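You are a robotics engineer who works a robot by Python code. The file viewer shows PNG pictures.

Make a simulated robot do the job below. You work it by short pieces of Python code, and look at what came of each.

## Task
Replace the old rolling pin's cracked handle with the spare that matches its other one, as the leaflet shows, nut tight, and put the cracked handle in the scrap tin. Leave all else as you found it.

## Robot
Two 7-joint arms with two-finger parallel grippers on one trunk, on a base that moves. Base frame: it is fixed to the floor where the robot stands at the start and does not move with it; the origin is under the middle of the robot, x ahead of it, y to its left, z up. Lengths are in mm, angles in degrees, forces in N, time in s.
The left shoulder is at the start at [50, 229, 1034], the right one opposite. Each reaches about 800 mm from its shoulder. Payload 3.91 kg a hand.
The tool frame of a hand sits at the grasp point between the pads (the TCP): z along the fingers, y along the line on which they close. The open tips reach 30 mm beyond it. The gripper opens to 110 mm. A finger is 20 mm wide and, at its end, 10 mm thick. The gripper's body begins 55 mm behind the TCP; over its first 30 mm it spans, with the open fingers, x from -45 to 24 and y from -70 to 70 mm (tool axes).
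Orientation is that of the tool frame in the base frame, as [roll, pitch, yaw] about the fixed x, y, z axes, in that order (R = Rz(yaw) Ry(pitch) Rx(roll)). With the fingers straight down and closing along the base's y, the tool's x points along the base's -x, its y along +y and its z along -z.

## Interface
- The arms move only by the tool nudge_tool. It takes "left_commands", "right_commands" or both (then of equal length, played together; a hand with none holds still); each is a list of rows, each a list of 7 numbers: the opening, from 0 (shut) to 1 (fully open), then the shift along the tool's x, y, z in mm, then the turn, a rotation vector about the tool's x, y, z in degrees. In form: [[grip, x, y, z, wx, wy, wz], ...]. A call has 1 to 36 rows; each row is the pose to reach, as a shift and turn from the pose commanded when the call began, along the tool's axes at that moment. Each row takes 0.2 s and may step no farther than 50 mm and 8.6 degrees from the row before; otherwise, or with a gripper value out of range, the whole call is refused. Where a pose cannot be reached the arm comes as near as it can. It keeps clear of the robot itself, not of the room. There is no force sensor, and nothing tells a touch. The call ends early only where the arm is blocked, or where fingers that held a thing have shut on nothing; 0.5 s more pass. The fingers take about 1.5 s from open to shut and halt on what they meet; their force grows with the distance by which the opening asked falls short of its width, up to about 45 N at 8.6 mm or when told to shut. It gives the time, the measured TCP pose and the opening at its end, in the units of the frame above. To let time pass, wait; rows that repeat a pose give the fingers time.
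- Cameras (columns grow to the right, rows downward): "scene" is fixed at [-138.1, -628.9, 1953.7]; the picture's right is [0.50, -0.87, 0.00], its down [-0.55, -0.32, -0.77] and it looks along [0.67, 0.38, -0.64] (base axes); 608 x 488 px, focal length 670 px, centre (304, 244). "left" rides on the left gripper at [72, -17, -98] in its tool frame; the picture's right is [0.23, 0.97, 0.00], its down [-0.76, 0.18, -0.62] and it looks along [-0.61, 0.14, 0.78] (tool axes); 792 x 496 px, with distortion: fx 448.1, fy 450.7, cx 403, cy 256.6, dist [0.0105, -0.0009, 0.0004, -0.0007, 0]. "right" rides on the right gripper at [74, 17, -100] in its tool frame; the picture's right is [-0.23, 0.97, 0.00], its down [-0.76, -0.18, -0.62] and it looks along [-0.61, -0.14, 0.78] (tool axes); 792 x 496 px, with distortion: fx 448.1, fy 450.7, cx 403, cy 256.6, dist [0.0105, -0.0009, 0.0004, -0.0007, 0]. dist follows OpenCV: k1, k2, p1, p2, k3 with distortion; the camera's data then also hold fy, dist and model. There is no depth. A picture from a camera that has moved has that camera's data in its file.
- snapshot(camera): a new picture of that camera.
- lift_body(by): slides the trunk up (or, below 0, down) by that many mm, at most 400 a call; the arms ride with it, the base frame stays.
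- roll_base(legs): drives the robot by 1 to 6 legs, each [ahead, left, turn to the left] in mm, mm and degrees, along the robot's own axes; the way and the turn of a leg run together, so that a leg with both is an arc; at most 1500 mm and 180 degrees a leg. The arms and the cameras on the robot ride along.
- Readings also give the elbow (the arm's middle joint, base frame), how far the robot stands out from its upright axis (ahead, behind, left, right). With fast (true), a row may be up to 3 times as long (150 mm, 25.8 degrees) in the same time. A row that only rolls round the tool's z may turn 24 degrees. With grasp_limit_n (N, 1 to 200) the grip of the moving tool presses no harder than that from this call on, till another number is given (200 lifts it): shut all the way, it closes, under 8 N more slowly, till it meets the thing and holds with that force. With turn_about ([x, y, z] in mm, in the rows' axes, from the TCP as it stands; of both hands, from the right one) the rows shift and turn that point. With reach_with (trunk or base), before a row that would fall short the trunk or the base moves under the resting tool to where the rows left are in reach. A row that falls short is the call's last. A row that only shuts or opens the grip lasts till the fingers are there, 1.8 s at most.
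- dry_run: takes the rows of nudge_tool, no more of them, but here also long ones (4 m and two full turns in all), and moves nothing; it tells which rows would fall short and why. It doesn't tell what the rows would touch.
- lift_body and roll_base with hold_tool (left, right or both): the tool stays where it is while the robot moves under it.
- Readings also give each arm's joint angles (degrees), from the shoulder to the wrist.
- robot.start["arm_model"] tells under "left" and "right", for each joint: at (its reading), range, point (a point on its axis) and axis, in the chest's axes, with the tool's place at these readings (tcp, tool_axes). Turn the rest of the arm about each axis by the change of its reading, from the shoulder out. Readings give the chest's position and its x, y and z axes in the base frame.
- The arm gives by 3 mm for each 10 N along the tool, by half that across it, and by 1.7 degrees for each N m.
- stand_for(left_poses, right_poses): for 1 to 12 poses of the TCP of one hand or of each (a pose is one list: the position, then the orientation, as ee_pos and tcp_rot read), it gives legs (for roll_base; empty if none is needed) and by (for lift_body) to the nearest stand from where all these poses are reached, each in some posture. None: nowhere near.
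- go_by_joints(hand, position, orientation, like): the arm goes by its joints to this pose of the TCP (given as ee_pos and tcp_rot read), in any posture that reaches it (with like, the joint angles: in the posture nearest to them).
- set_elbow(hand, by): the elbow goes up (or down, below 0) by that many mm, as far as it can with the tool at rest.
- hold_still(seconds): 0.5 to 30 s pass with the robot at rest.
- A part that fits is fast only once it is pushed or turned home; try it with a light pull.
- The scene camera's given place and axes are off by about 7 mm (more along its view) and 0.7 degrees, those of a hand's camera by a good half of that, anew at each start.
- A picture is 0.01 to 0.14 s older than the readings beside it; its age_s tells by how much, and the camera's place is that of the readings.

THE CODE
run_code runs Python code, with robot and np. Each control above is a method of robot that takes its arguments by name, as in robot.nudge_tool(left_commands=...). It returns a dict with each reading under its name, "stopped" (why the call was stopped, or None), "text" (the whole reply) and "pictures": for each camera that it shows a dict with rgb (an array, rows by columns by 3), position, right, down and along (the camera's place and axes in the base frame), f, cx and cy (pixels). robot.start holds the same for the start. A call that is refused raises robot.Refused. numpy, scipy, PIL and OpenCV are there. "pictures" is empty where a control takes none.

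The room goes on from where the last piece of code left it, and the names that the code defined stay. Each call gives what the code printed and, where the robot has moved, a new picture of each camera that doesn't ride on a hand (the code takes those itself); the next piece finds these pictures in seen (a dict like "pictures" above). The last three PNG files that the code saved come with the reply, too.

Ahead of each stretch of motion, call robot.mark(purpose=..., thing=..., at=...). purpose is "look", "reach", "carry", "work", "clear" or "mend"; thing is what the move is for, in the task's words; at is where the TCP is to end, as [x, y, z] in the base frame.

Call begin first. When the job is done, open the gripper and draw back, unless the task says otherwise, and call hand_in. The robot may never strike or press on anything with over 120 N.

Request:
begin()

```text
The code runs in /workdir/runs/start0.
t: 0.0
left_ee_pos: [404.3, 103.4, 1063.6]
left_tcp_rot: [-180.0, 0.0, -179.9]
left_width: 110.1
left_joint angles: [112.3, 29.7, -77.7, 96.9, -66.7, 109.7, -106.5]
left_elbow: [306.5, 366.6, 1141.8]
right_ee_pos: [314.7, -271.8, 1065.4]
right_tcp_rot: [180.0, 0.1, 180.0]
right_width: 110.1
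right_joint angles: [-7.7, 126.6, 37.4, 118.2, -45.6, 93.0, -135.6]
right_elbow: [92.2, -471.5, 1225.5]
trunk travel left (down, up): [-254.0, 249.0]
robot x, y, heading: [3.1, -1.8, -0.1]
stands out: [449.0, 295.0, 430.0, 545.0]
chest position: [-0.0, -0.5, 1034.3]
chest axes: [[1.0, 0.0, 0.0], [0.0, 1.0, 0.0], [0.0, 0.0, 1.0]]
at 0 s; pictures: scene
```

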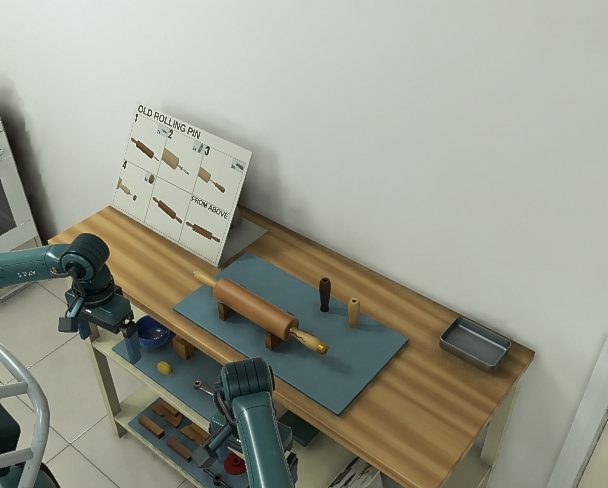

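```python
from PIL import Image
import cv2, json
print(robot.start.keys())
for k,v in robot.start.items():
    if k not in('pictures',): print(k, v)
P={}
for c in ['scene','left','right']:
    r=robot.snapshot(camera=c)
    p=r['pictures'][c]; P[c]=p
    print(c,{k:v for k,v in p.items() if k!='rgb'})
im=Image.fromarray(P['scene']['rgb']); im.resize((1824,1464),Image.LANCZOS).save('s.png')
Image.fromarray(P['left']['rgb']).save('l.png');Image.fromarray(P['right']['rgb']).save('r.png')
```

```text
dict_keys(['stopped', 'text', 't', 'left_ee_pos', 'left_tcp_rot', 'left_width', 'left_joint angles', 'left_elbow', 'right_ee_pos', 'right_tcp_rot', 'right_width', 'right_joint angles', 'right_elbow', 'trunk travel left (down, up)', 'robot x, y, heading', 'stands out', 'chest position', 'chest axes', 'pictures', 'arm_model'])
stopped None
text t: 0.0
left_ee_pos: [404.3, 103.4, 1063.6]
left_tcp_rot: [-180.0, 0.0, -179.9]
left_width: 110.1
left_joint angles: [112.3, 29.7, -77.7, 96.9, -66.7, 109.7, -106.5]
left_elbow: [306.5, 366.6, 1141.8]
right_ee_pos: [314.7, -271.8, 1065.4]
right_tcp_rot: [180.0, 0.1, 180.0]
right_width: 110.1
right_joint angles: [-7.7, 126.6, 37.4, 118.2, -45.6, 93.0, -135.6]
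right_elbow: [92.2, -471.5, 1225.5]
trunk travel left (down, up): [-254.0, 249.0]
robot x, y, heading: [3.1, -1.8, -0.1]
stands out: [449.0, 295.0, 430.0, 545.0]
chest position: [-0.0, -0.5, 1034.3]
chest axes: [[1.0, 0.0, 0.0], [0.0, 1.0, 0.0], [0.0, 0.0, 1.0]]
t 0.0
left_ee_pos [404.3, 103.4, 1063.6]
left_tcp_rot [-180.0, 0.0, -179.9]
left_width 110.1
left_joint angles [112.3, 29.7, -77.7, 96.9, -66.7, 109.7, -106.5]
left_elbow [306.5, 366.6, 1141.8]
right_ee_pos [314.7, -271.8, 1065.4]
right_tcp_rot [180.0, 0.1, 180.0]
right_width 110.1
right_joint angles [-7.7, 126.6, 37.4, 118.2, -45.6, 93.0, -135.6]
right_elbow [92.2, -471.5, 1225.5]
trunk travel left (down, up) [-254.0, 249.0]
robot x, y, heading [3.1, -1.8, -0.1]
stands out [449.0, 295.0, 430.0, 545.0]
chest position [-0.0, -0.5, 1034.3]
chest axes [[1.0, 0.0, 0.0], [0.0, 1.0, 0.0], [0.0, 0.0, 1.0]]
arm_model {'left': {'at': [112.28, 29.69, -77.72, 96.88, -66.72, 109.74, -106.48], 'range': [[-66.0, 170.0], [-23.0, 147.0], [-147.0, 147.0], [2.0, 144.0], [-164.0, 164.0], [-115.0, 115.0], [-172.0, 172.0]], 'point': [[50.0, 164.6, 0.0], [50.0, 229.0, 0.0], [124.8, 275.1, 30.6], [306.5, 365.6, 109.7], [349.1, 286.8, 149.6], [403.9, 102.7, 218.6], [403.9, 102.7, 163.6]], 'axis': [[0.0, -1.0, 0.0], [-0.3792, 0.0, 0.9253], [-0.8038, -0.4953, -0.3294], [0.468, -0.1847, -0.8642], [-0.2683, 0.9021, -0.3381], [0.9585, 0.2852, 0.0006], [-0.0007, 0.0002, 1.0]], 'slides': [False, False, False, False, False, False, False], 'tcp': [404.0, 102.7, 28.6], 'tool_axes': [[-1.0, -0.0016, -0.0007], [-0.0016, 1.0, -0.0002], [0.0007, -0.0002, -1.0]]}, 'right': {'at': [-7.68, 126.57, 37.39, 118.25, -45.58, 92.97, -135.57], 'range': [[-66.0, 170.0], [-23.0, 147.0], [-147.0, 147.0], [2.0, 144.0], [-164.0, 164.0], [-115.0, 115.0], [-172.0, 172.0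]], 'point': [[50.0, -164.6, 0.0], [50.0, -229.0, 0.0], [57.4, -303.7, 54.9], [91.7, -470.7, 190.6], [169.7, -414.4, 209.6], [315.2, -271.8, 220.4], [315.2, -271.8, 165.4]], 'axis': [[0.0, -1.0, 0.0], [-0.991, 0.0, 0.1336], [0.0796, -0.8031, 0.5905], [-0.5165, 0.4734, 0.7135], [0.7134, 0.6988, 0.0528], [-0.6998, 0.7144, 0.0004], [0.0004, 0.0009, -1.0]], 'slides': [False, False, False, False, False, False, False], 'tcp': [315.3, -271.6, 30.4], 'tool_axes': [[-1.0, 0.0003, -0.0004], [0.0003, 1.0, 0.0009], [0.0004, 0.0009, -1.0]]}}
scene {'position': array([-138.1, -628.9, 1953.7]), 'right': array([ 0.499 , -0.8666,  0.    ]), 'down': array([-0.5545, -0.3193, -0.7685]), 'along': array([ 0.666 ,  0.3835, -0.6398]), 'f': 670.4, 'cx': 304.0, 'cy': 244.0, 'age_s': 0.036}
left {'position': array([ 332. ,   85.4, 1160.9]), 'right': array([-0.227 ,  0.9739, -0.0025]), 'down': array([0.7618, 0.1791, 0.6226]), 'along': array([ 0.6067,  0.1394, -0.7826]), 'f': 448.1, 'cx': 403.0, 'cy': 256.6, 'fy': 450.7, 'dist': array([ 0.0105, -0.0009,  0.0004, -0.0007,  0.    ]), 'model': 'radial', 'age_s': 0.016}
right {'position': array([ 240. , -255.4, 1164.8]), 'right': array([0.2267, 0.974 , 0.0014]), 'down': array([ 0.7622, -0.1783,  0.6223]), 'along': array([ 0.6064, -0.14  , -0.7827]), 'f': 448.1, 'cx': 403.0, 'cy': 256.6, 'fy': 450.7, 'dist': array([ 0.0105, -0.0009,  0.0004, -0.0007,  0.    ]), 'model': 'radial', 'age_s': 0.015}
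at 0 s; pictures: s.png, l.png, r.png
```

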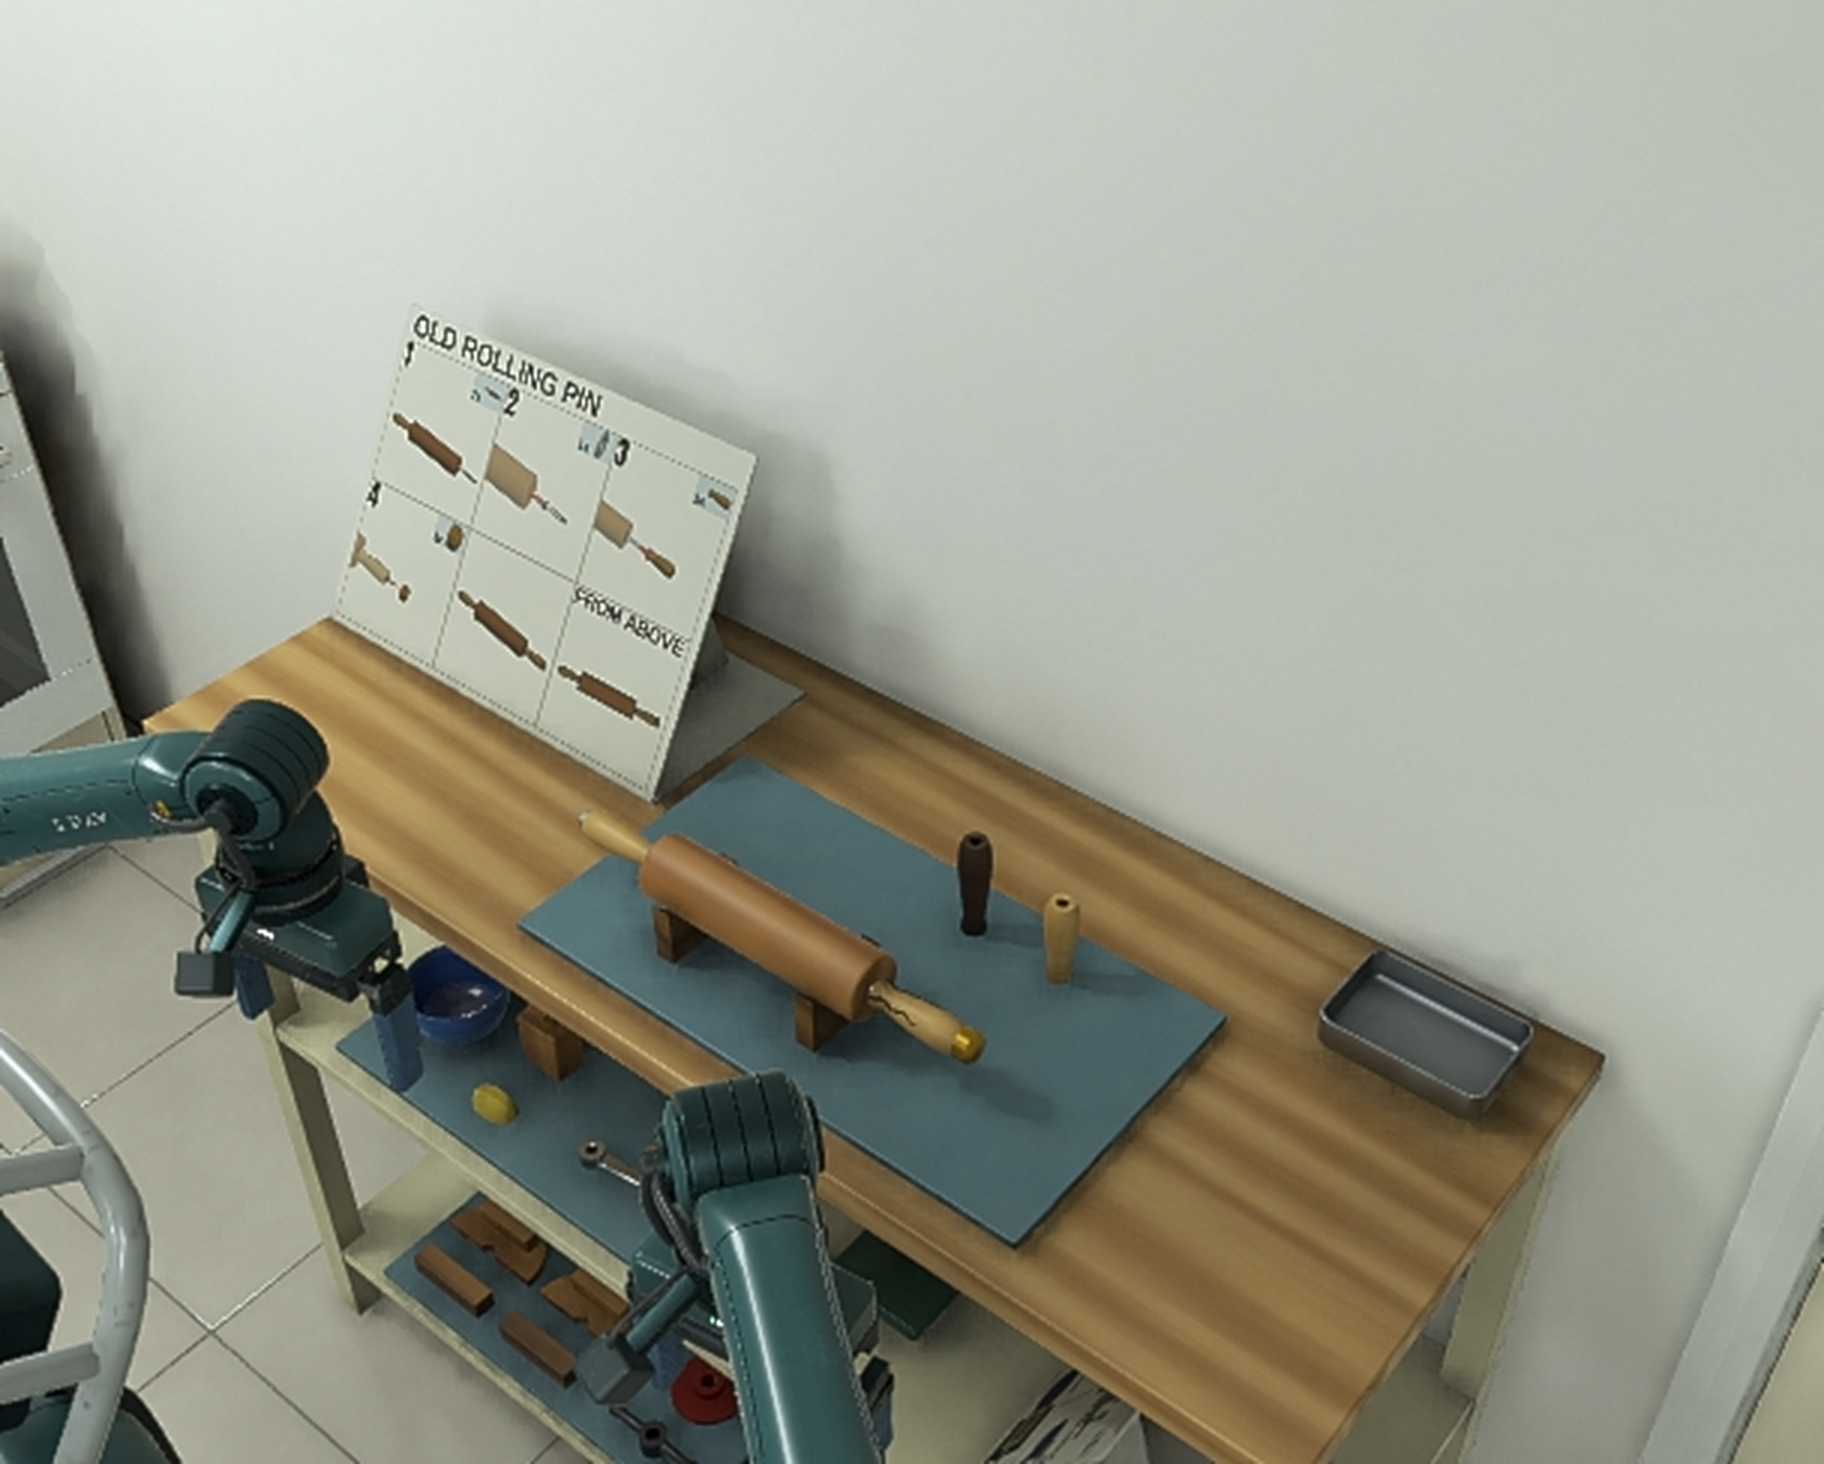

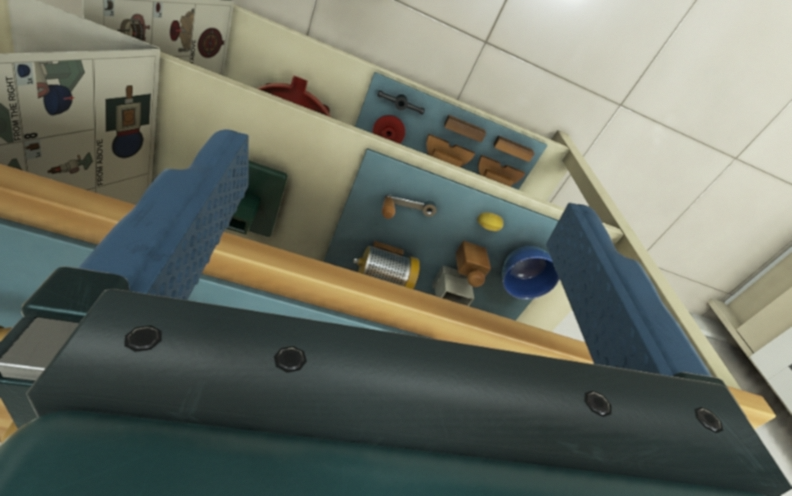

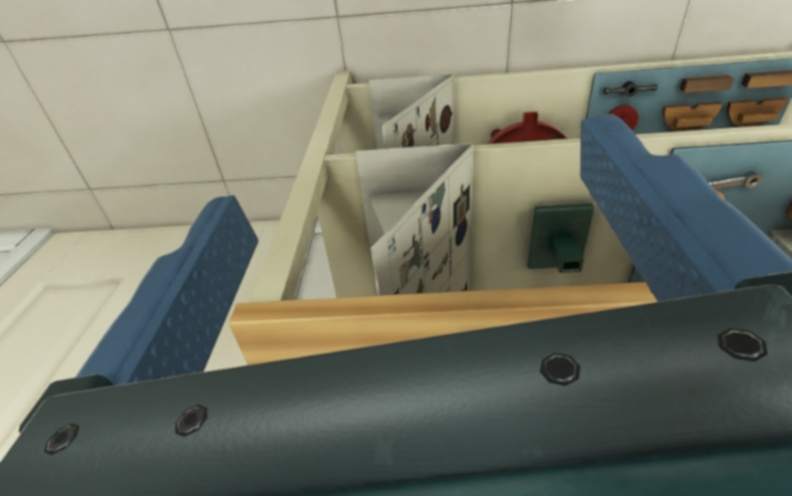

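```python
def avg(c,n=8):
    ims=[];
    for i in range(n):
        p=robot.snapshot(camera=c)['pictures'][c]; ims.append(p['rgb'].astype(float))
    p=dict(p); p['rgb']=np.clip(np.mean(ims,0),0,255).astype(np.uint8); p['sd']=np.std(ims,0).mean()
    return p
S=avg('scene',12); print(S['sd'])
def crop(p,box,s,name):
    im=Image.fromarray(p['rgb']).crop(box); im=im.resize((int(im.width*s),int(im.height*s)),Image.BICUBIC); im.save(name)
crop(S,(100,90,270,275),8,'a.png')
crop(S,(180,255,380,375),8,'b.png')
src=np.float32([[414,303],[757,457],[655,801],[330,617]])/3
H=cv2.getPerspectiveTransform(src-0.5,np.float32([[0,0],[1400,0],[1400,1100],[0,1100]]))
Image.fromarray(cv2.warpPerspective(S['rgb'],H,(1400,1100),flags=cv2.INTER_CUBIC)).save('c.png')
```

```text
0.7412305710006031
at 0 s; pictures: a.png, b.png, c.png
```

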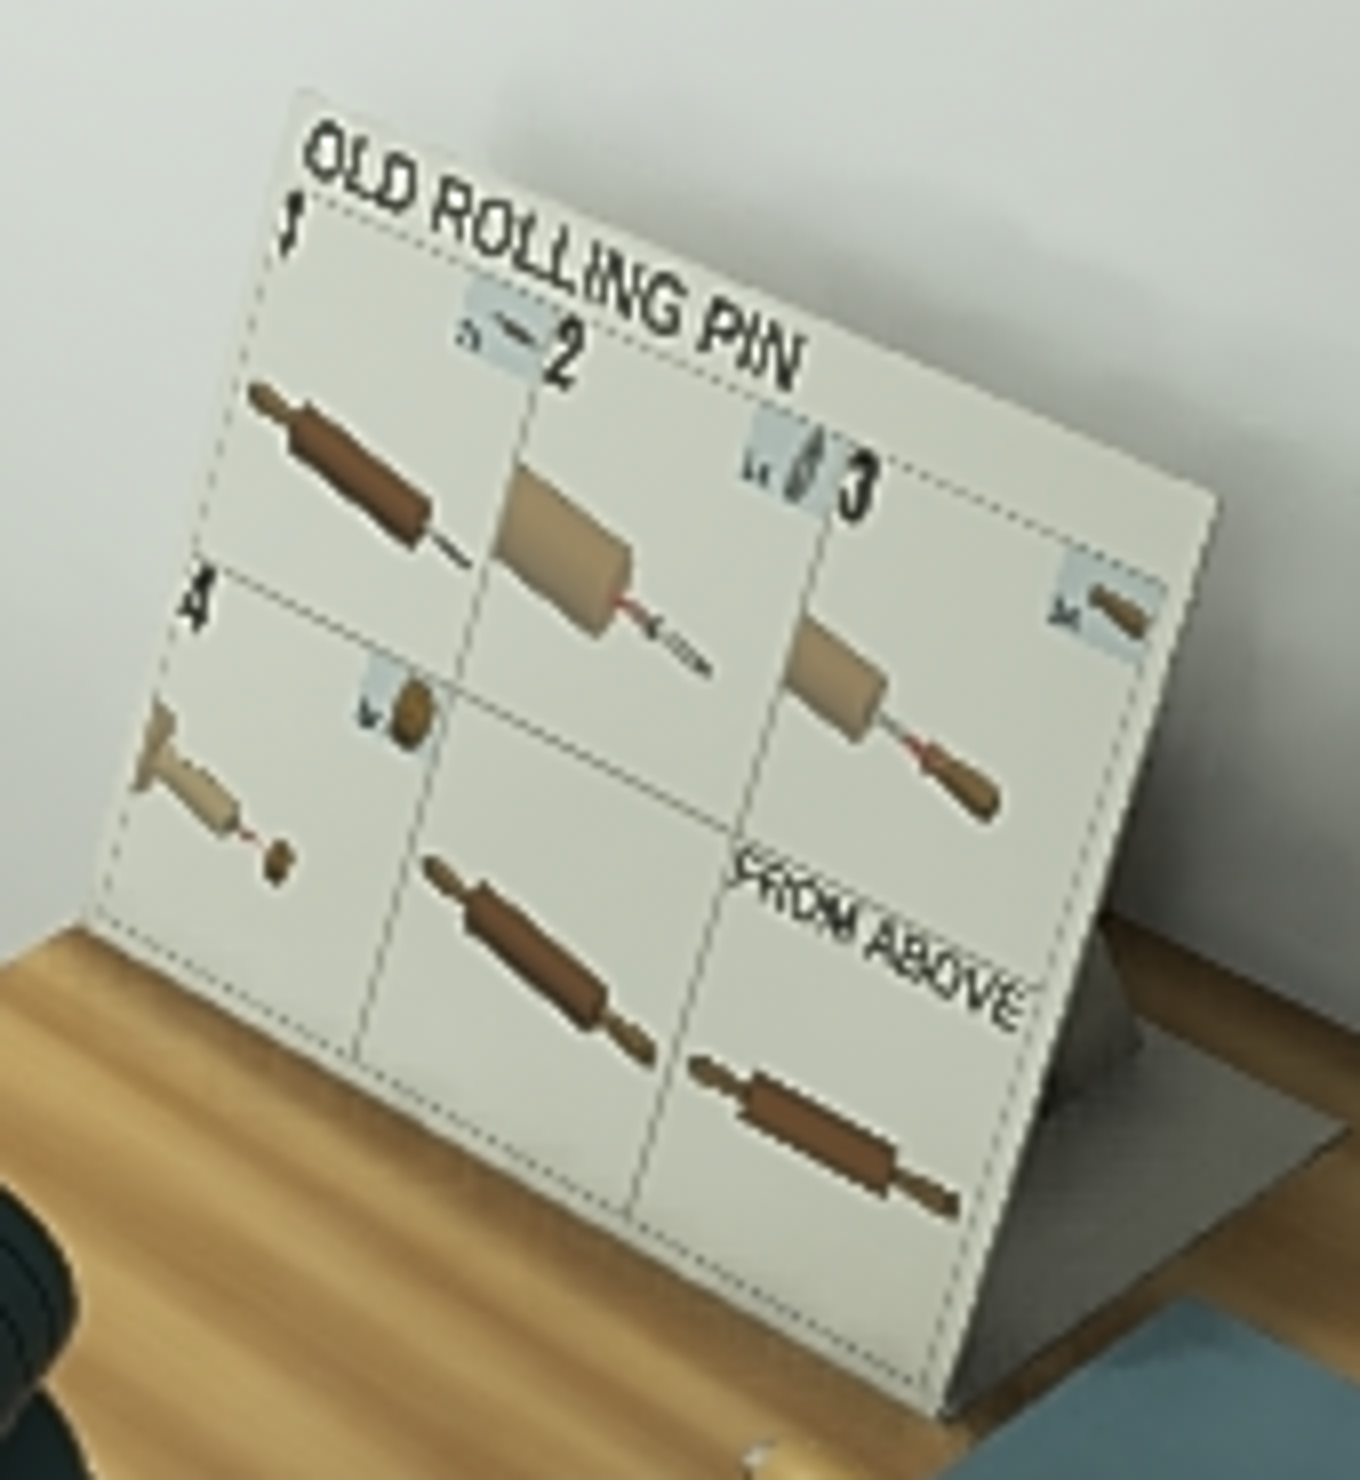

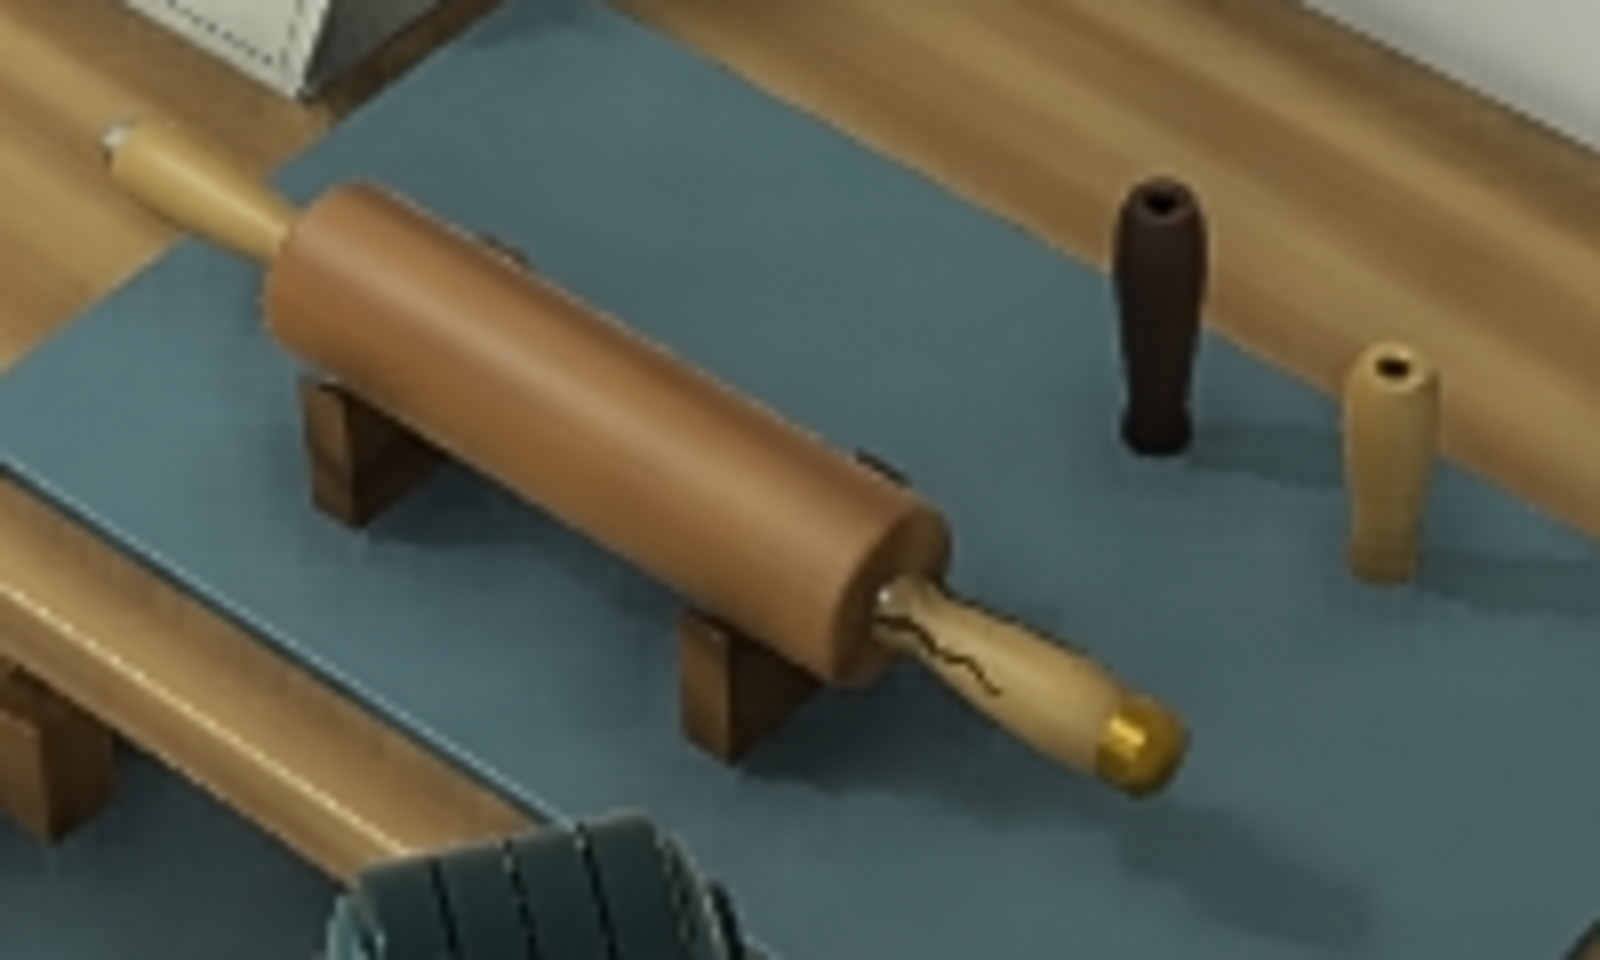

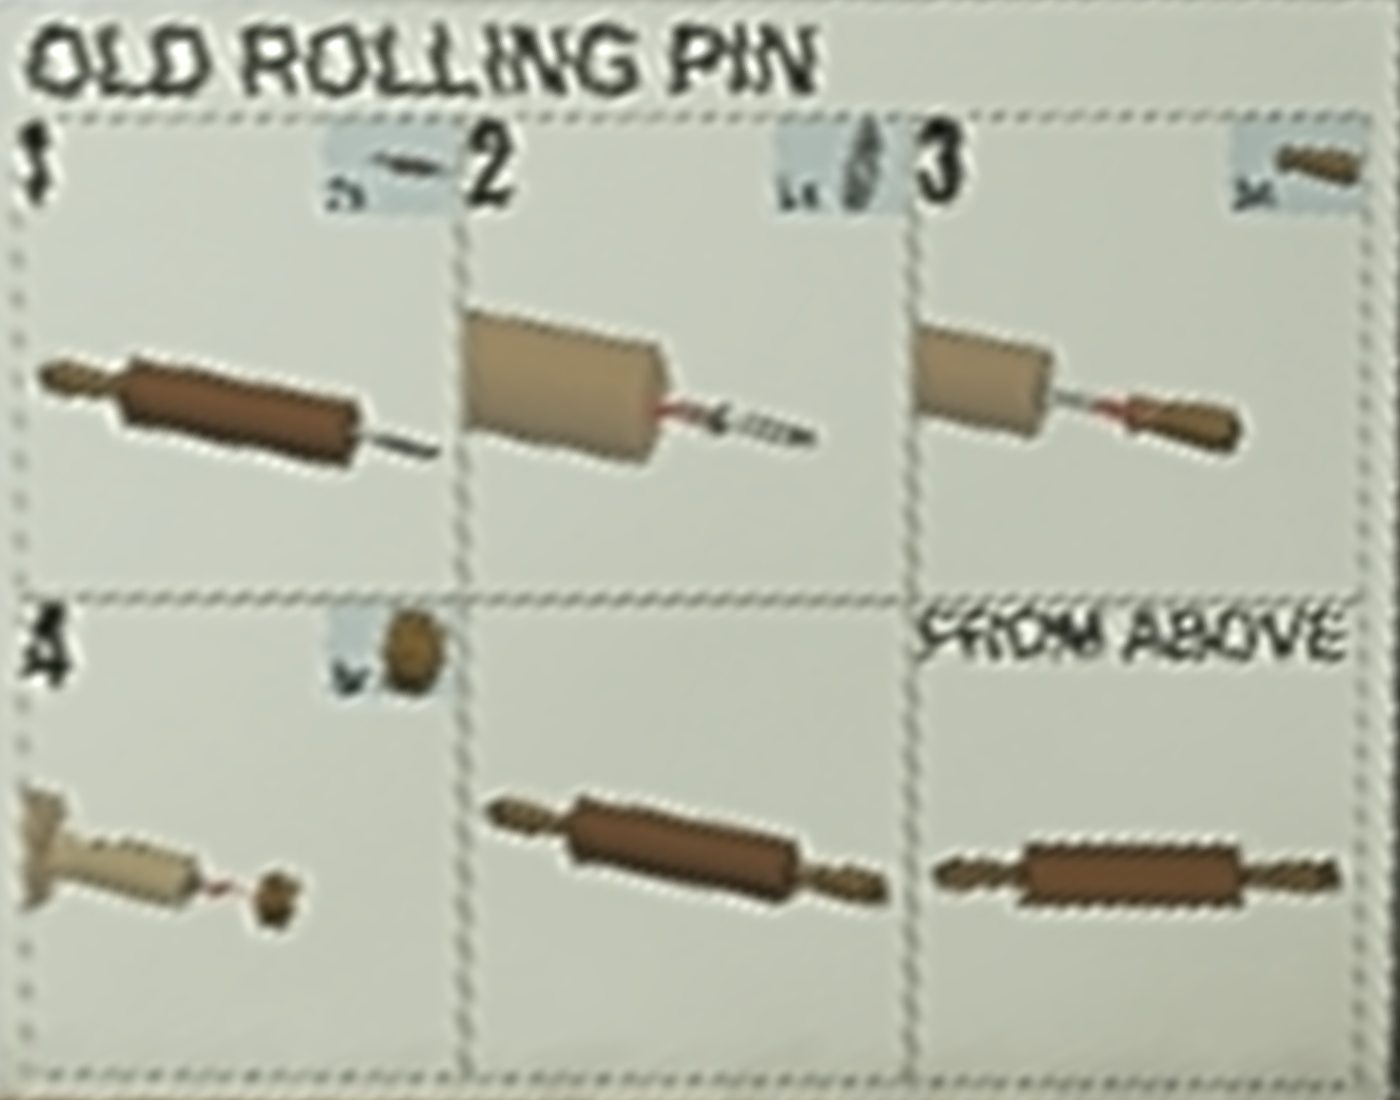

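```python
from scipy.spatial.transform import Rotation as Rot, Slerp
from scipy.optimize import least_squares
np.set_printoptions(precision=2,suppress=True,linewidth=160)
def K(p): return np.array([[p['f'],0,p['cx']],[0,p.get('fy',p['f']),p['cy']],[0,0,1.]])
def Rc(p):
    M=np.array([p['right'],p['down'],p['along']]).T
    U,_,Vt=np.linalg.svd(M); return U@Vt
def ray(p,uv):
    d=p.get('dist',np.zeros(5))
    x=cv2.undistortPoints(np.array([[uv]],float),K(p),np.array(d,float))[0,0]
    v=Rc(p)@np.array([x[0],x[1],1]); return np.array(p['position'],float),v/np.linalg.norm(v)
def proj(p,X):
    X=np.atleast_2d(np.array(X,float)); Y=(X-p['position'])@Rc(p)
    uv,_=cv2.projectPoints(Y,np.zeros(3),np.zeros(3),K(p),np.array(p.get('dist',np.zeros(5)),float))
    return uv[:,0].squeeze()
def onz(p,uv,z,ax=2):
    o,d=ray(p,uv); return o+d*(z-o[ax])/d[ax]
def tri(*obs):
    A=np.zeros((3,3));b=np.zeros(3);R=[]
    for p,uv in obs:
        o,d=ray(p,uv);M=np.eye(3)-np.outer(d,d);A+=M;b+=M@o;R.append((o,M))
    X=np.linalg.solve(A,b); return X,[round(float(np.linalg.norm(M@(X-o))),1) for o,M in R]
L0=avg('left',6);R0=avg('right',6)
print('lemon',tri((S,(495/3,1103/3)),(L0,(490,221))))
print('crank',tri((S,(592/3,1152/3)),(L0,(430,209)),(R0,(752,180))))
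print('crank LR',tri((L0,(430,209)),(R0,(752,180))))
print('corner FL',tri((S,(143/3,722/3)),(L0,(775,416))))
for z in (800,820,840,860,880):
    print(z,'FL',onz(S,(143/3,722/3),z),onz(L0,(775,416),z),'FR',onz(R0,(231,322),z),'edge',onz(S,(1000/3,1290/3),z),onz(S,(1604/3,1056/3),z))
crop(L0,(0,140,792,440),2,'a.png');crop(R0,(200,250,700,400),3,'b.png')
```

```text
lemon (array([773.73, 364.72, 417.36]), [6.2, 6.2])
crank (array([732.91, 222.48, 488.6 ]), [17.0, 6.2, 11.4])
crank LR (array([726.09, 223.75, 506.42]), [1.1, 1.1])
corner FL (array([664.  , 572.48, 886.88]), [0.5, 0.5])
800 FL [728.88 670.68 800.  ] [769.8  726.48 800.  ] FR [ 571.46 -538.85  800.  ] edge [ 584.09 -281.34  800.  ] [ 992.52 -577.71  800.  ]
820 FL [713.85 648.15 820.  ] [745.54 690.95 820.  ] FR [ 553.29 -523.31  820.  ] edge [ 571.57 -287.36  820.  ] [ 972.92 -578.6   820.  ]
840 FL [698.82 625.62 840.  ] [721.28 655.42 840.  ] FR [ 535.12 -507.77  840.  ] edge [ 559.05 -293.39  840.  ] [ 953.32 -579.48  840.  ]
860 FL [683.8  603.09 860.  ] [697.01 619.9  860.  ] FR [ 516.95 -492.23  860.  ] edge [ 546.53 -299.41  860.  ] [ 933.72 -580.37  860.  ]
880 FL [668.77 580.56 880.  ] [672.75 584.37 880.  ] FR [ 498.77 -476.69  880.  ] edge [ 534.01 -305.44  880.  ] [ 914.12 -581.26  880.  ]
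at 0 s; pictures: a.png, b.png
```

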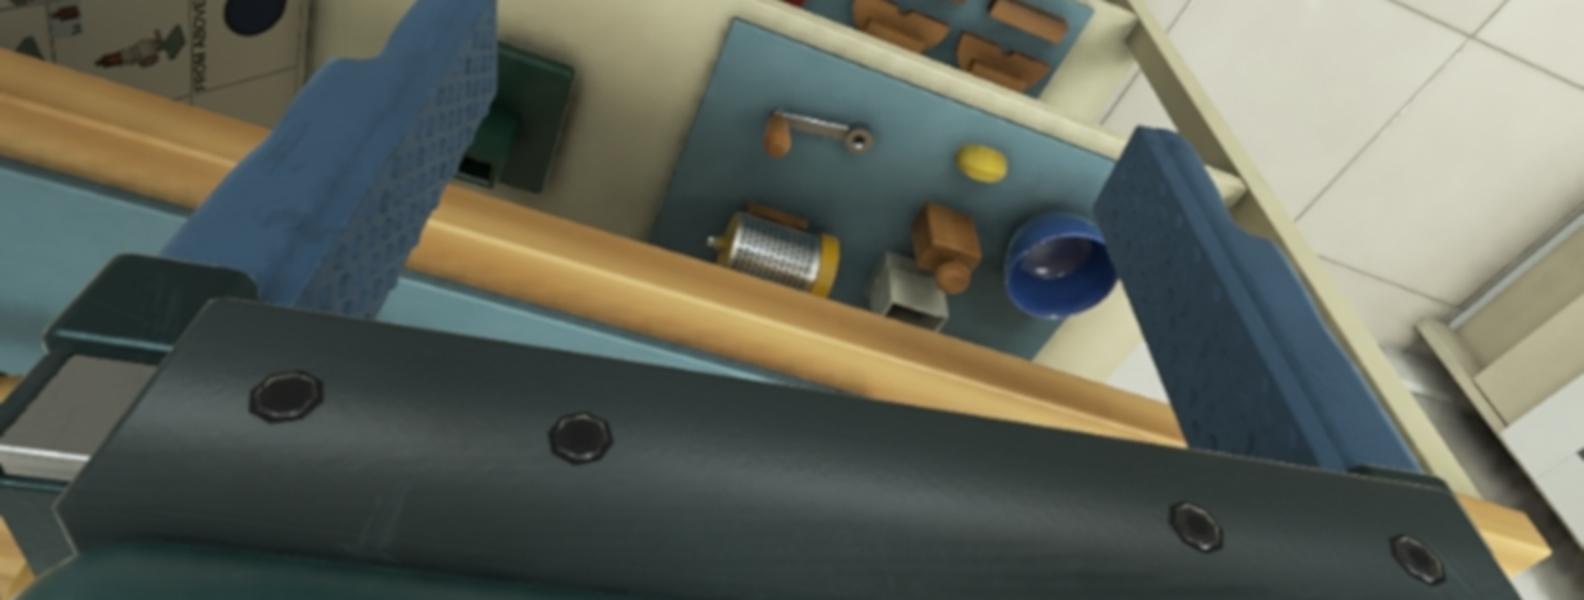

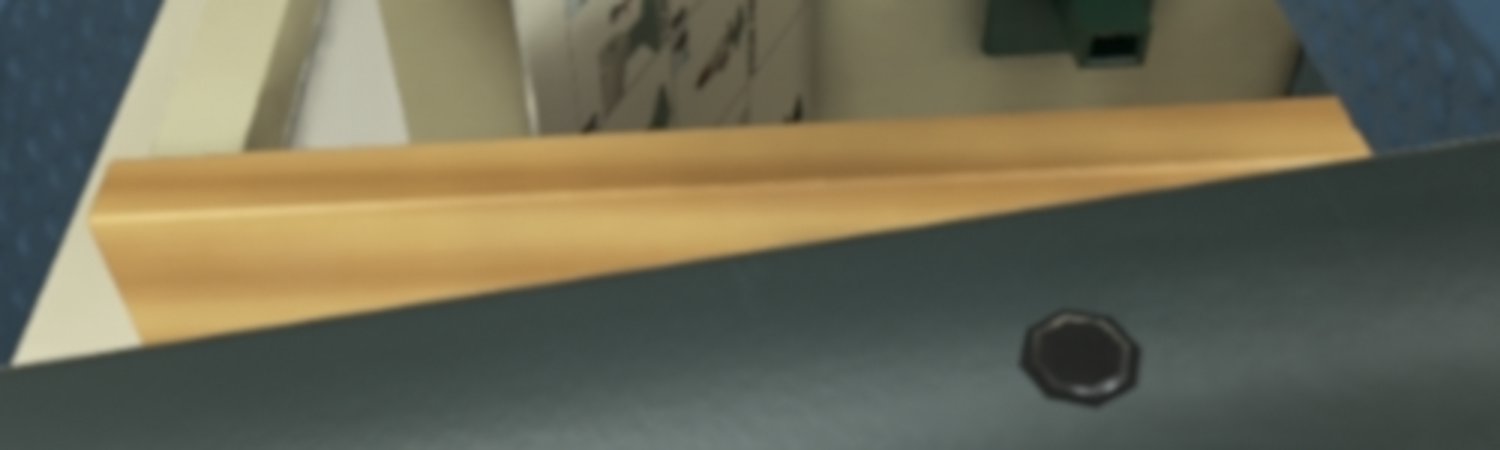

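```python
zt=885
def b(u,v): return (180+u/8-0.5,255+v/8-0.5)
def s3(u,v): return (u/3-.5,v/3-.5)
for n,uv in dict(matFL=s3(518,924),matFR=s3(1015,1245),matBR=s3(1226,1019),matBL=s3(743,755),blockR_fr=b(732,765),blockR_fl=b(685,738),blockL_fr=b(357,528),blockL_fl=b(315,505),dark=b(1157,435),light=b(1385,563),leafR=s3(655,801),leafL=s3(330,617),tabBR=s3(1604,1056)).items():
    print(n,onz(S,uv,zt+2))
for n,uv in dict(a=s3(1313,1020),b=s3(1376,947),c=s3(1540,1027),d=s3(1480,1105)).items(): print('tin',n,onz(S,uv,zt+35))
base=onz(S,b(1385,563),zt+2)
for h in (70,80,90,100): print(h,proj(S,base+[0,0,h]),b(1392,367))
for z in (930,940,950,960,970):
    print(z,'nut end',onz(S,b(1160,757),z),'face',onz(S,b(892,598),z),'far',onz(S,b(115,140),z))
# edges in hand cams
for z in (875,880,885,890):
    print(z,[onz(L0,uv,z) for uv in [(0,140+95/2),(115,140+162/2),(215,140+218/2),(450,140+360/2),(590,140+440/2)]],[onz(R0,uv,z) for uv in [(230,250+218/3),(200+1370/3,250+155/3)]])
```

```text
matFL [633.3  154.95 887.  ]
matFR [ 564.48 -298.71  887.  ]
matBR [ 808.8  -339.03  887.  ]
matBL [878.75 117.64 887.  ]
blockR_fr [ 637.47 -102.75  887.  ]
blockR_fl [639.2 -87.1 887. ]
blockL_fr [658.44  31.34 887.  ]
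blockL_fl [659.81  46.36 887.  ]
dark [ 798.83 -141.13  887.  ]
light [ 786.99 -218.09  887.  ]
leafR [796.58 146.99 887.  ]
leafL [853.38 541.89 887.  ]
tabBR [ 908.11 -580.3   887.  ]
tin a [ 808.44 -400.07  920.  ]
tin b [ 896.27 -413.52  920.  ]
tin c [ 879.84 -536.87  920.  ]
tin d [ 792.92 -522.57  920.  ]
70 [354.17 301.89] (353.5, 300.375)
80 [354.4  298.48] (353.5, 300.375)
90 [354.63 295.05] (353.5, 300.375)
100 [354.86 291.58] (353.5, 300.375)
930 nut end [ 662.05 -215.66  930.  ] face [ 674.98 -129.66  930.  ] far [716.39 151.92 930.  ]
940 nut end [ 654.24 -219.7   940.  ] face [ 667.03 -134.53  940.  ] far [708.04 144.29 940.  ]
950 nut end [ 646.42 -223.74  950.  ] face [ 659.09 -139.41  950.  ] far [699.69 136.67 950.  ]
960 nut end [ 638.6  -227.77  960.  ] face [ 651.15 -144.29  960.  ] far [691.35 129.04 960.  ]
970 nut end [ 630.79 -231.81  970.  ] face [ 643.21 -149.16  970.  ] far [683.   121.41 970.  ]
875 [array([ 558.36, -161.34,  875.  ]), array([570.3 , -85.87, 875.  ]), array([580.65, -12.46, 875.  ]), array([615.75, 195.08, 875.  ]), array([638.15, 346.81, 875.  ])] [array([ 503.92, -481.88,  875.  ]), array([566.17, -97.47, 875.  ])]
880 [array([ 554.41, -157.03,  880.  ]), array([566.13, -82.87, 880.  ]), array([576.3 , -10.75, 880.  ]), array([610.78, 193.16, 880.  ]), array([632.8 , 342.24, 880.  ])] [array([ 499.37, -477.98,  880.  ]), array([ 560.54, -100.19,  880.  ])]
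885 [array([ 550.45, -152.71,  885.  ]), array([561.96, -79.88, 885.  ]), array([571.95,  -9.04, 885.  ]), array([605.82, 191.25, 885.  ]), array([627.45, 337.67, 885.  ])] [array([ 494.82, -474.07,  885.  ]), array([ 554.92, -102.92,  885.  ])]
890 [array([ 546.49, -148.4 ,  890.  ]), array([557.8 , -76.88, 890.  ]), array([567.6 ,  -7.33, 890.  ]), array([600.86, 189.33, 890.  ]), array([622.09, 333.1 , 890.  ])] [array([ 490.26, -470.16,  890.  ]), array([ 549.29, -105.64,  890.  ])]
at 0 s; pictures: none, as the robot has not moved
```

```python
AM=robot.start['arm_model']
def T(R,p):
    M=np.eye(4);M[:3,:3]=R;M[:3,3]=p;return M
def rv(a,deg): 
    a=np.array(a,float);return Rot.from_rotvec(a/np.linalg.norm(a)*np.radians(deg)).as_matrix()
def nrm(a): a=np.array(a,float);return a/np.linalg.norm(a)
def fk(h,q,pts=False):
    m=AM[h];M=np.eye(4);J=[]
    for i in range(7):
        R=rv(m['axis'][i],q[i]-m['at'][i]);p=np.array(m['point'][i])
        J.append((M@np.r_[p,1])[:3]);M=M@T(R,p-R@p)
    A=np.array(m['tool_axes']).T;U,_,V=np.linalg.svd(A)
    E=M@T(U@V,m['tcp'])
    return (E,J) if pts else E
def ik(h,Tg,C,q0,w=0.02):
    rg=np.array(AM[h]['range']);G=np.linalg.inv(C)@Tg;mid=rg.mean(1);hw=(rg[:,1]-rg[:,0])/2
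    def f(q):
        E=fk(h,q);return np.r_[E[:3,3]-G[:3,3],200*Rot.from_matrix(E[:3,:3].T@G[:3,:3]).as_rotvec(),(2*((q-mid)/hw)**3)[:6],w*(q-q0)[:6]*0.3]
    r=least_squares(f,np.clip(q0,rg[:,0]+1,rg[:,1]-1),bounds=(rg[:,0],rg[:,1]));return r.x,np.linalg.norm(r.fun[:6])
def frame(z,x):
    z=nrm(z);x=np.array(x,float);x=nrm(x-z*(x@z));return np.array([x,np.cross(z,x),z]).T
def rpy(R): return Rot.from_matrix(R).as_euler('xyz',degrees=True)
Z=np.array([0,0,1.]);U_=rv(Z,-8.6)@[0,1,0];V_=rv(Z,-8.6)@[1,0,0]
print('floor seen',[onz(R0,uv,0) for uv in [(0,0),(400,0),(791,0)]],[onz(R0,uv,250) for uv in [(0,0),(400,0),(791,0)]],[onz(L0,uv,250) for uv in [(0,0),(400,0),(791,0)]])
print('leg foot',onz(R0,(343,70),0),onz(L0,(560,132),0))
def test(bx,by,hd,cz,ctr,inc,yaw):
    C=T(rv(Z,hd),[bx,by,cz]);u=rv(Z,yaw)@[0,1,0];a=u*np.cos(np.radians(inc))-Z*np.sin(np.radians(inc))
    ql=np.array(AM['left']['at']);qr=np.array(AM['right']['at'])
    ctr=np.array(ctr,float)
    for n,h,G in [('Lpick','left',T(frame(-Z,-U_),[678,-35,945])),('Lhold','left',T(frame(-Z+a*(Z@a),-a),ctr)),
      ('nut','right',T(frame(a,-V_),ctr-a*210)),('off','right',T(frame(a,-V_),ctr-a*290)),('nutdown','right',T(frame(-Z,-V_),[660,-270,920])),
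      ('spare','right',T(frame(-Z,-V_),[787,-218,955])),('tin','right',T(frame(V_*.7-U_*.3-Z*.7,-V_),[830,-465,915]))]:
        q,e=ik(h,G,C,ql if h=='left' else qr);E,J=fk(h,q,True)
        print(n,G[:3,3].round(),q.round(),round(e,1),'elbow',(C@np.r_[J[3],1])[:3].round(),'reach',np.linalg.norm(J[5]-J[1]).round())
test(205,-110,-8.6,1180,[650,-60,1050],38,-8.6)
print(robot.stand_for(left_poses=[[678,-35,945,*rpy(frame(-Z,-U_))]],right_poses=[[787,-218,955,*rpy(frame(-Z,-V_))],[830,-465,915,*rpy(frame(V_*.7-U_*.3-Z*.7,-V_))]])['text'])
```

```text
floor seen [array([  214.9 , -1184.41,     0.  ]), array([ 416.46, -301.58,    0.  ]), array([620.92, 564.6 ,   0.  ])] [array([ 220.29, -985.02,  250.  ]), array([ 378.59, -291.67,  250.  ]), array([539.16, 388.6 , 250.  ])] [array([ 637.38, -580.47,  250.  ]), array([472.81, 110.58, 250.  ]), array([316.99, 786.85, 250.  ])]
leg foot [ 532.35 -475.28    0.  ] [717.08 608.93   0.  ]
Lpick [678. -35. 945.] [  92.   37. -101.  101.  -90.   80.  -26.] 0.0 elbow [ 570.  241. 1185.] reach 418.0
Lhold [ 650.  -60. 1050.] [ 83.  54. -78. 110. -69.  66. -38.] 0.0 elbow [ 520.  315. 1161.] reach 383.0
nut [ 625. -224. 1179.] [ -47.  139.   56.  106.  -16.   44. -151.] 0.0 elbow [ 374. -562. 1338.] reach 401.0
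off [ 616. -286. 1229.] [ -38.  132.   52.  101.  -13.   57. -153.] 0.0 elbow [ 332. -583. 1344.] reach 418.0
nutdown [ 660. -270.  920.] [ -66.  147.   50.  107.  -78.   49. -116.] 62.7 elbow [ 444. -536. 1277.] reach 393.0
spare [ 787. -218.  955.] [ -66.  147.   56.   98.  -74.   45. -124.] 143.5 elbow [ 444. -535. 1279.] reach 431.0
tin [ 830. -465.  915.] [ -66.  147.   33.   91. -131.   36. -103.] 70.0 elbow [ 443. -539. 1273.] reach 457.0
legs: [[300.0, 0.0, 0.0]]
by: 0.0
at 0 s; pictures: scene
```

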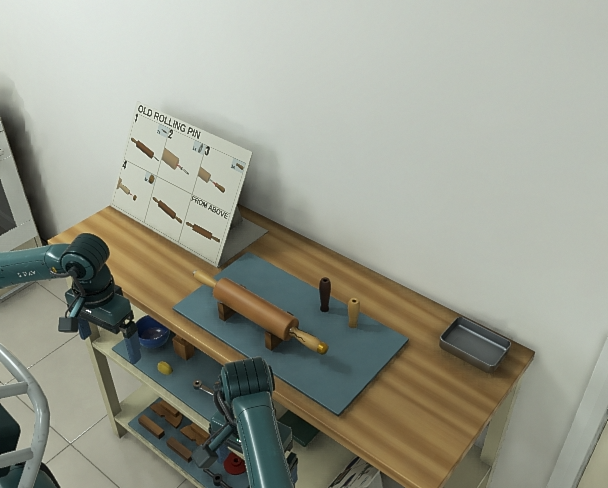

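```python
def test(bx,by,hd,cz,ctr,inc,yaw):
    C=T(rv(Z,hd),[bx,by,cz]);u=rv(Z,yaw)@[0,1,0];a=u*np.cos(np.radians(inc))-Z*np.sin(np.radians(inc))
    ql=np.array(AM['left']['at']);qr=np.array([85,45,-80,100,-70,70,0.])
    ctr=np.array(ctr,float);print('---',bx,by,hd,cz,inc,yaw,'edge dist',(np.array([555,-103,0])-[bx,by,0])@V_)
    for n,h,G in [('Lpick','left',T(frame(-Z,-U_),[678,-35,945])),('Lhold','left',T(frame(-Z+a*(Z@a),-a),ctr)),
      ('nut','right',T(frame(a,-V_),ctr-a*210)),('nut camup','right',T(frame(a,Z),ctr-a*210)),('off','right',T(frame(a,-V_),ctr-a*290)),('nutdown','right',T(frame(-Z,-V_),[660,-270,920])),
      ('spare','right',T(frame(-Z,-V_),[787,-218,955])),('tin','right',T(frame(V_*.7-U_*.3-Z*.7,-V_),[830,-465,915])),('tin2','right',T(frame(U_-Z,Z),[843,-490,915]))]:
        q,e=ik(h,G,C,ql if h=='left' else qr);E,J=fk(h,q,True)
        print(n,G[:3,3].round(),q.round(),round(e,1),'elbow',(C@np.r_[J[3],1])[:3].round(),'reach',np.linalg.norm(J[5]-J[1]).round())
E,J=fk('right',[0,0,0,2,0,0,0],True);print(np.linalg.norm(J[5]-J[1]))
test(185,-130,-8.6,1150,[650,-60,1050],38,-8.6)
test(185,-150,-8.6,1100,[650,-60,1050],38,-8.6)
test(190,-130,0,1150,[650,-60,1050],38,-8.6)
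```

```text
610.5854533775716
--- 185 -130 -8.6 1150 38 -8.6 edge dist 361.80240671441203
Lpick [678. -35. 945.] [  96.   39. -101.   99.  -86.   83.  -32.] 0.0 elbow [ 544.  231. 1173.] reach 428.0
Lhold [ 650.  -60. 1050.] [ 89.  55. -79. 105. -64.  70. -42.] 0.0 elbow [ 498.  299. 1149.] reach 403.0
nut [ 625. -224. 1179.] [  97.   40.  -72.   99.  -56.   65. -120.] 0.0 elbow [ 419. -582. 1186.] reach 428.0
nut camup [ 625. -224. 1179.] [ 97.  40. -72.  99. -56.  65. -30.] 0.0 elbow [ 419. -582. 1186.] reach 428.0
off [ 616. -286. 1229.] [ 104.   46.  -73.   94.  -47.   73. -125.] 0.0 elbow [ 386. -605. 1210.] reach 445.0
nutdown [ 660. -270.  920.] [  93.   22. -101.   87.  -87.   80. -116.] 0.0 elbow [ 477. -503. 1161.] reach 471.0
spare [ 787. -218.  955.] [  90.  -10.  -94.   25.  -86.   89. -145.] 0.1 elbow [ 509. -334. 1151.] reach 605.0
tin [ 830. -465.  915.] [  87.   28. -106.   70. -136.   60. -126.] 0.0 elbow [ 461. -532. 1131.] reach 523.0
tin2 [ 843. -490.  915.] [  81.   17.  -85.    8.  -50.   81. -103.] 51.2 elbow [ 484. -482. 1104.] reach 611.0
--- 185 -150 -8.6 1100 38 -8.6 edge dist 358.8116998455378
Lpick [678. -35. 945.] [ 104.   43. -102.  100.  -81.   86.  -34.] 0.0 elbow [ 531.  227. 1153.] reach 424.0
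Lhold [ 650.  -60. 1050.] [ 97.  57. -80. 103. -57.  75. -43.] 0.0 elbow [ 489.  286. 1125.] reach 411.0
nut [ 625. -224. 1179.] [ 103.   35.  -72.   93.  -54.   67. -116.] 0.0 elbow [ 430. -581. 1167.] reach 448.0
nut camup [ 625. -224. 1179.] [103.  35. -72.  93. -54.  67. -26.] 0.0 elbow [ 430. -581. 1167.] reach 448.0
off [ 616. -286. 1229.] [ 110.   41.  -73.   88.  -45.   76. -121.] 0.0 elbow [ 400. -604. 1190.] reach 466.0
nutdown [ 660. -270.  920.] [ 100.   19. -102.   86.  -80.   82. -115.] 0.0 elbow [ 481. -509. 1147.] reach 474.0
spare [ 787. -218.  955.] [  95.  -18.  -91.   13.  -86.   94. -149.] 0.7 elbow [ 502. -314. 1124.] reach 611.0
tin [ 830. -465.  915.] [  93.   27. -106.   73. -132.   65. -127.] 0.0 elbow [ 463. -549. 1109.] reach 514.0
tin2 [ 843. -490.  915.] [ 85.  16. -82.   8. -53.  85. -99.] 41.8 elbow [ 489. -495. 1077.] reach 611.0
--- 190 -130 0 1150 38 -8.6 edge dist 356.858624809177
Lpick [678. -35. 945.] [  96.   27. -101.   90.  -84.   81.  -36.] 0.0 elbow [ 525.  220. 1178.] reach 458.0
Lhold [ 650.  -60. 1050.] [ 90.  42. -82.  97. -62.  71. -45.] 0.0 elbow [ 485.  290. 1155.] reach 433.0
nut [ 625. -224. 1179.] [  96.   53.  -69.  108.  -58.   64. -114.] 0.0 elbow [ 440. -595. 1177.] reach 391.0
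nut camup [ 625. -224. 1179.] [ 96.  53. -69. 108. -58.  64. -24.] 0.0 elbow [ 440. -595. 1177.] reach 391.0
off [ 616. -286. 1229.] [ 103.   60.  -70.  103.  -48.   74. -120.] 0.0 elbow [ 407. -617. 1196.] reach 411.0
nutdown [ 660. -270.  920.] [  93.   35. -101.   98.  -89.   81. -109.] 0.0 elbow [ 504. -522. 1159.] reach 431.0
spare [ 787. -218.  955.] [  94.   11.  -99.   52.  -82.   85. -131.] 0.0 elbow [ 548. -399. 1166.] reach 565.0
tin [ 830. -465.  915.] [  86.   44. -104.   83. -141.   65. -122.] 0.0 elbow [ 477. -559. 1130.] reach 484.0
tin2 [ 843. -490.  915.] [  79.   28.  -78.    8.  -55.   87. -104.] 26.4 elbow [ 519. -486. 1102.] reach 611.0
at 0 s; pictures: none, as the robot has not moved
```

```python
LOG=[];PIC={}
def pose(r,h): return T(Rot.from_euler('xyz',r[h+'_tcp_rot'],degrees=True).as_matrix(),r[h+'_ee_pos'])
def snap(name,cams=('left','right','scene'),n=4):
    for c in cams:
        rs=[robot.snapshot(camera=c) for i in range(n)]
        p=dict(rs[-1]['pictures'][c]);p['rgb']=np.mean([r['pictures'][c]['rgb'] for r in rs],0).round().astype(np.uint8)
        p['rd']={k:v for k,v in rs[-1].items() if k not in('pictures',)};p['last']=LOG[-1] if LOG else None
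        PIC[name,c[0]]=p
def show(r):
    LOG.append({k:v for k,v in r.items() if k!='pictures'});print(r['text'])
def save(key,name,s=2):
    im=Image.fromarray(PIC[key]['rgb']);im.resize((int(im.width*s),int(im.height*s)),Image.BICUBIC).save(name)
LOG.append({k:v for k,v in robot.start.items() if k!='pictures'})
snap('p0');print(PIC['p0','r']['rd'])
robot.mark(purpose='reach',thing='old rolling pin',at=[678,-35,945])
show(robot.lift_body(by=115));snap('p1')
show(robot.roll_base(legs=[[185,-115,0]]));snap('p2')
save(('p2','l'),'l.png');save(('p2','r'),'r.png')
```

```text
{'stopped': None, 'text': 'taken', 'taken': ''}
t: 2.0
left_ee_pos: [404.2, 101.3, 1176.6]
left_tcp_rot: [-180.0, 0.0, -179.9]
left_width: 110.1
left_joint angles: [112.3, 29.7, -77.8, 96.9, -66.7, 109.7, -106.5]
left_elbow: [305.9, 363.7, 1257.8]
right_ee_pos: [314.9, -271.7, 1178.9]
right_tcp_rot: [180.0, 0.1, 180.0]
right_width: 110.1
right_joint angles: [-7.7, 126.6, 37.3, 118.3, -45.6, 92.9, -135.6]
right_elbow: [89.6, -469.8, 1337.4]
trunk travel left (down, up): [-369.0, 134.0]
robot x, y, heading: [3.1, -1.8, -0.1]
stands out: [449.0, 295.0, 430.0, 545.0]
chest position: [1.1, 0.3, 1148.7]
chest axes: [[1.0, 0.0, -0.0002], [0.0, 1.0, 0.0], [0.0002, 0.0, 1.0]]
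t: 3.9
left_ee_pos: [588.8, -12.0, 1177.4]
left_tcp_rot: [-180.0, 0.0, -180.0]
left_width: 110.1
left_joint angles: [112.4, 29.7, -77.8, 96.8, -66.7, 109.7, -106.5]
left_elbow: [491.0, 254.0, 1260.0]
right_ee_pos: [501.1, -386.0, 1178.7]
right_tcp_rot: [180.0, 0.1, 179.9]
right_width: 110.1
right_joint angles: [-7.6, 126.6, 37.3, 118.2, -45.5, 93.0, -135.6]
right_elbow: [276.7, -582.7, 1341.8]
trunk travel left (down, up): [-369.0, 134.0]
robot x, y, heading: [188.2, -113.9, -0.0]
stands out: [449.0, 295.0, 430.0, 545.0]
chest position: [185.6, -114.2, 1148.9]
chest axes: [[1.0, -0.0018, -0.0005], [0.0018, 1.0, 0.0003], [0.0005, -0.0003, 1.0]]
at 4 s; pictures: scene, l.png, r.png
```

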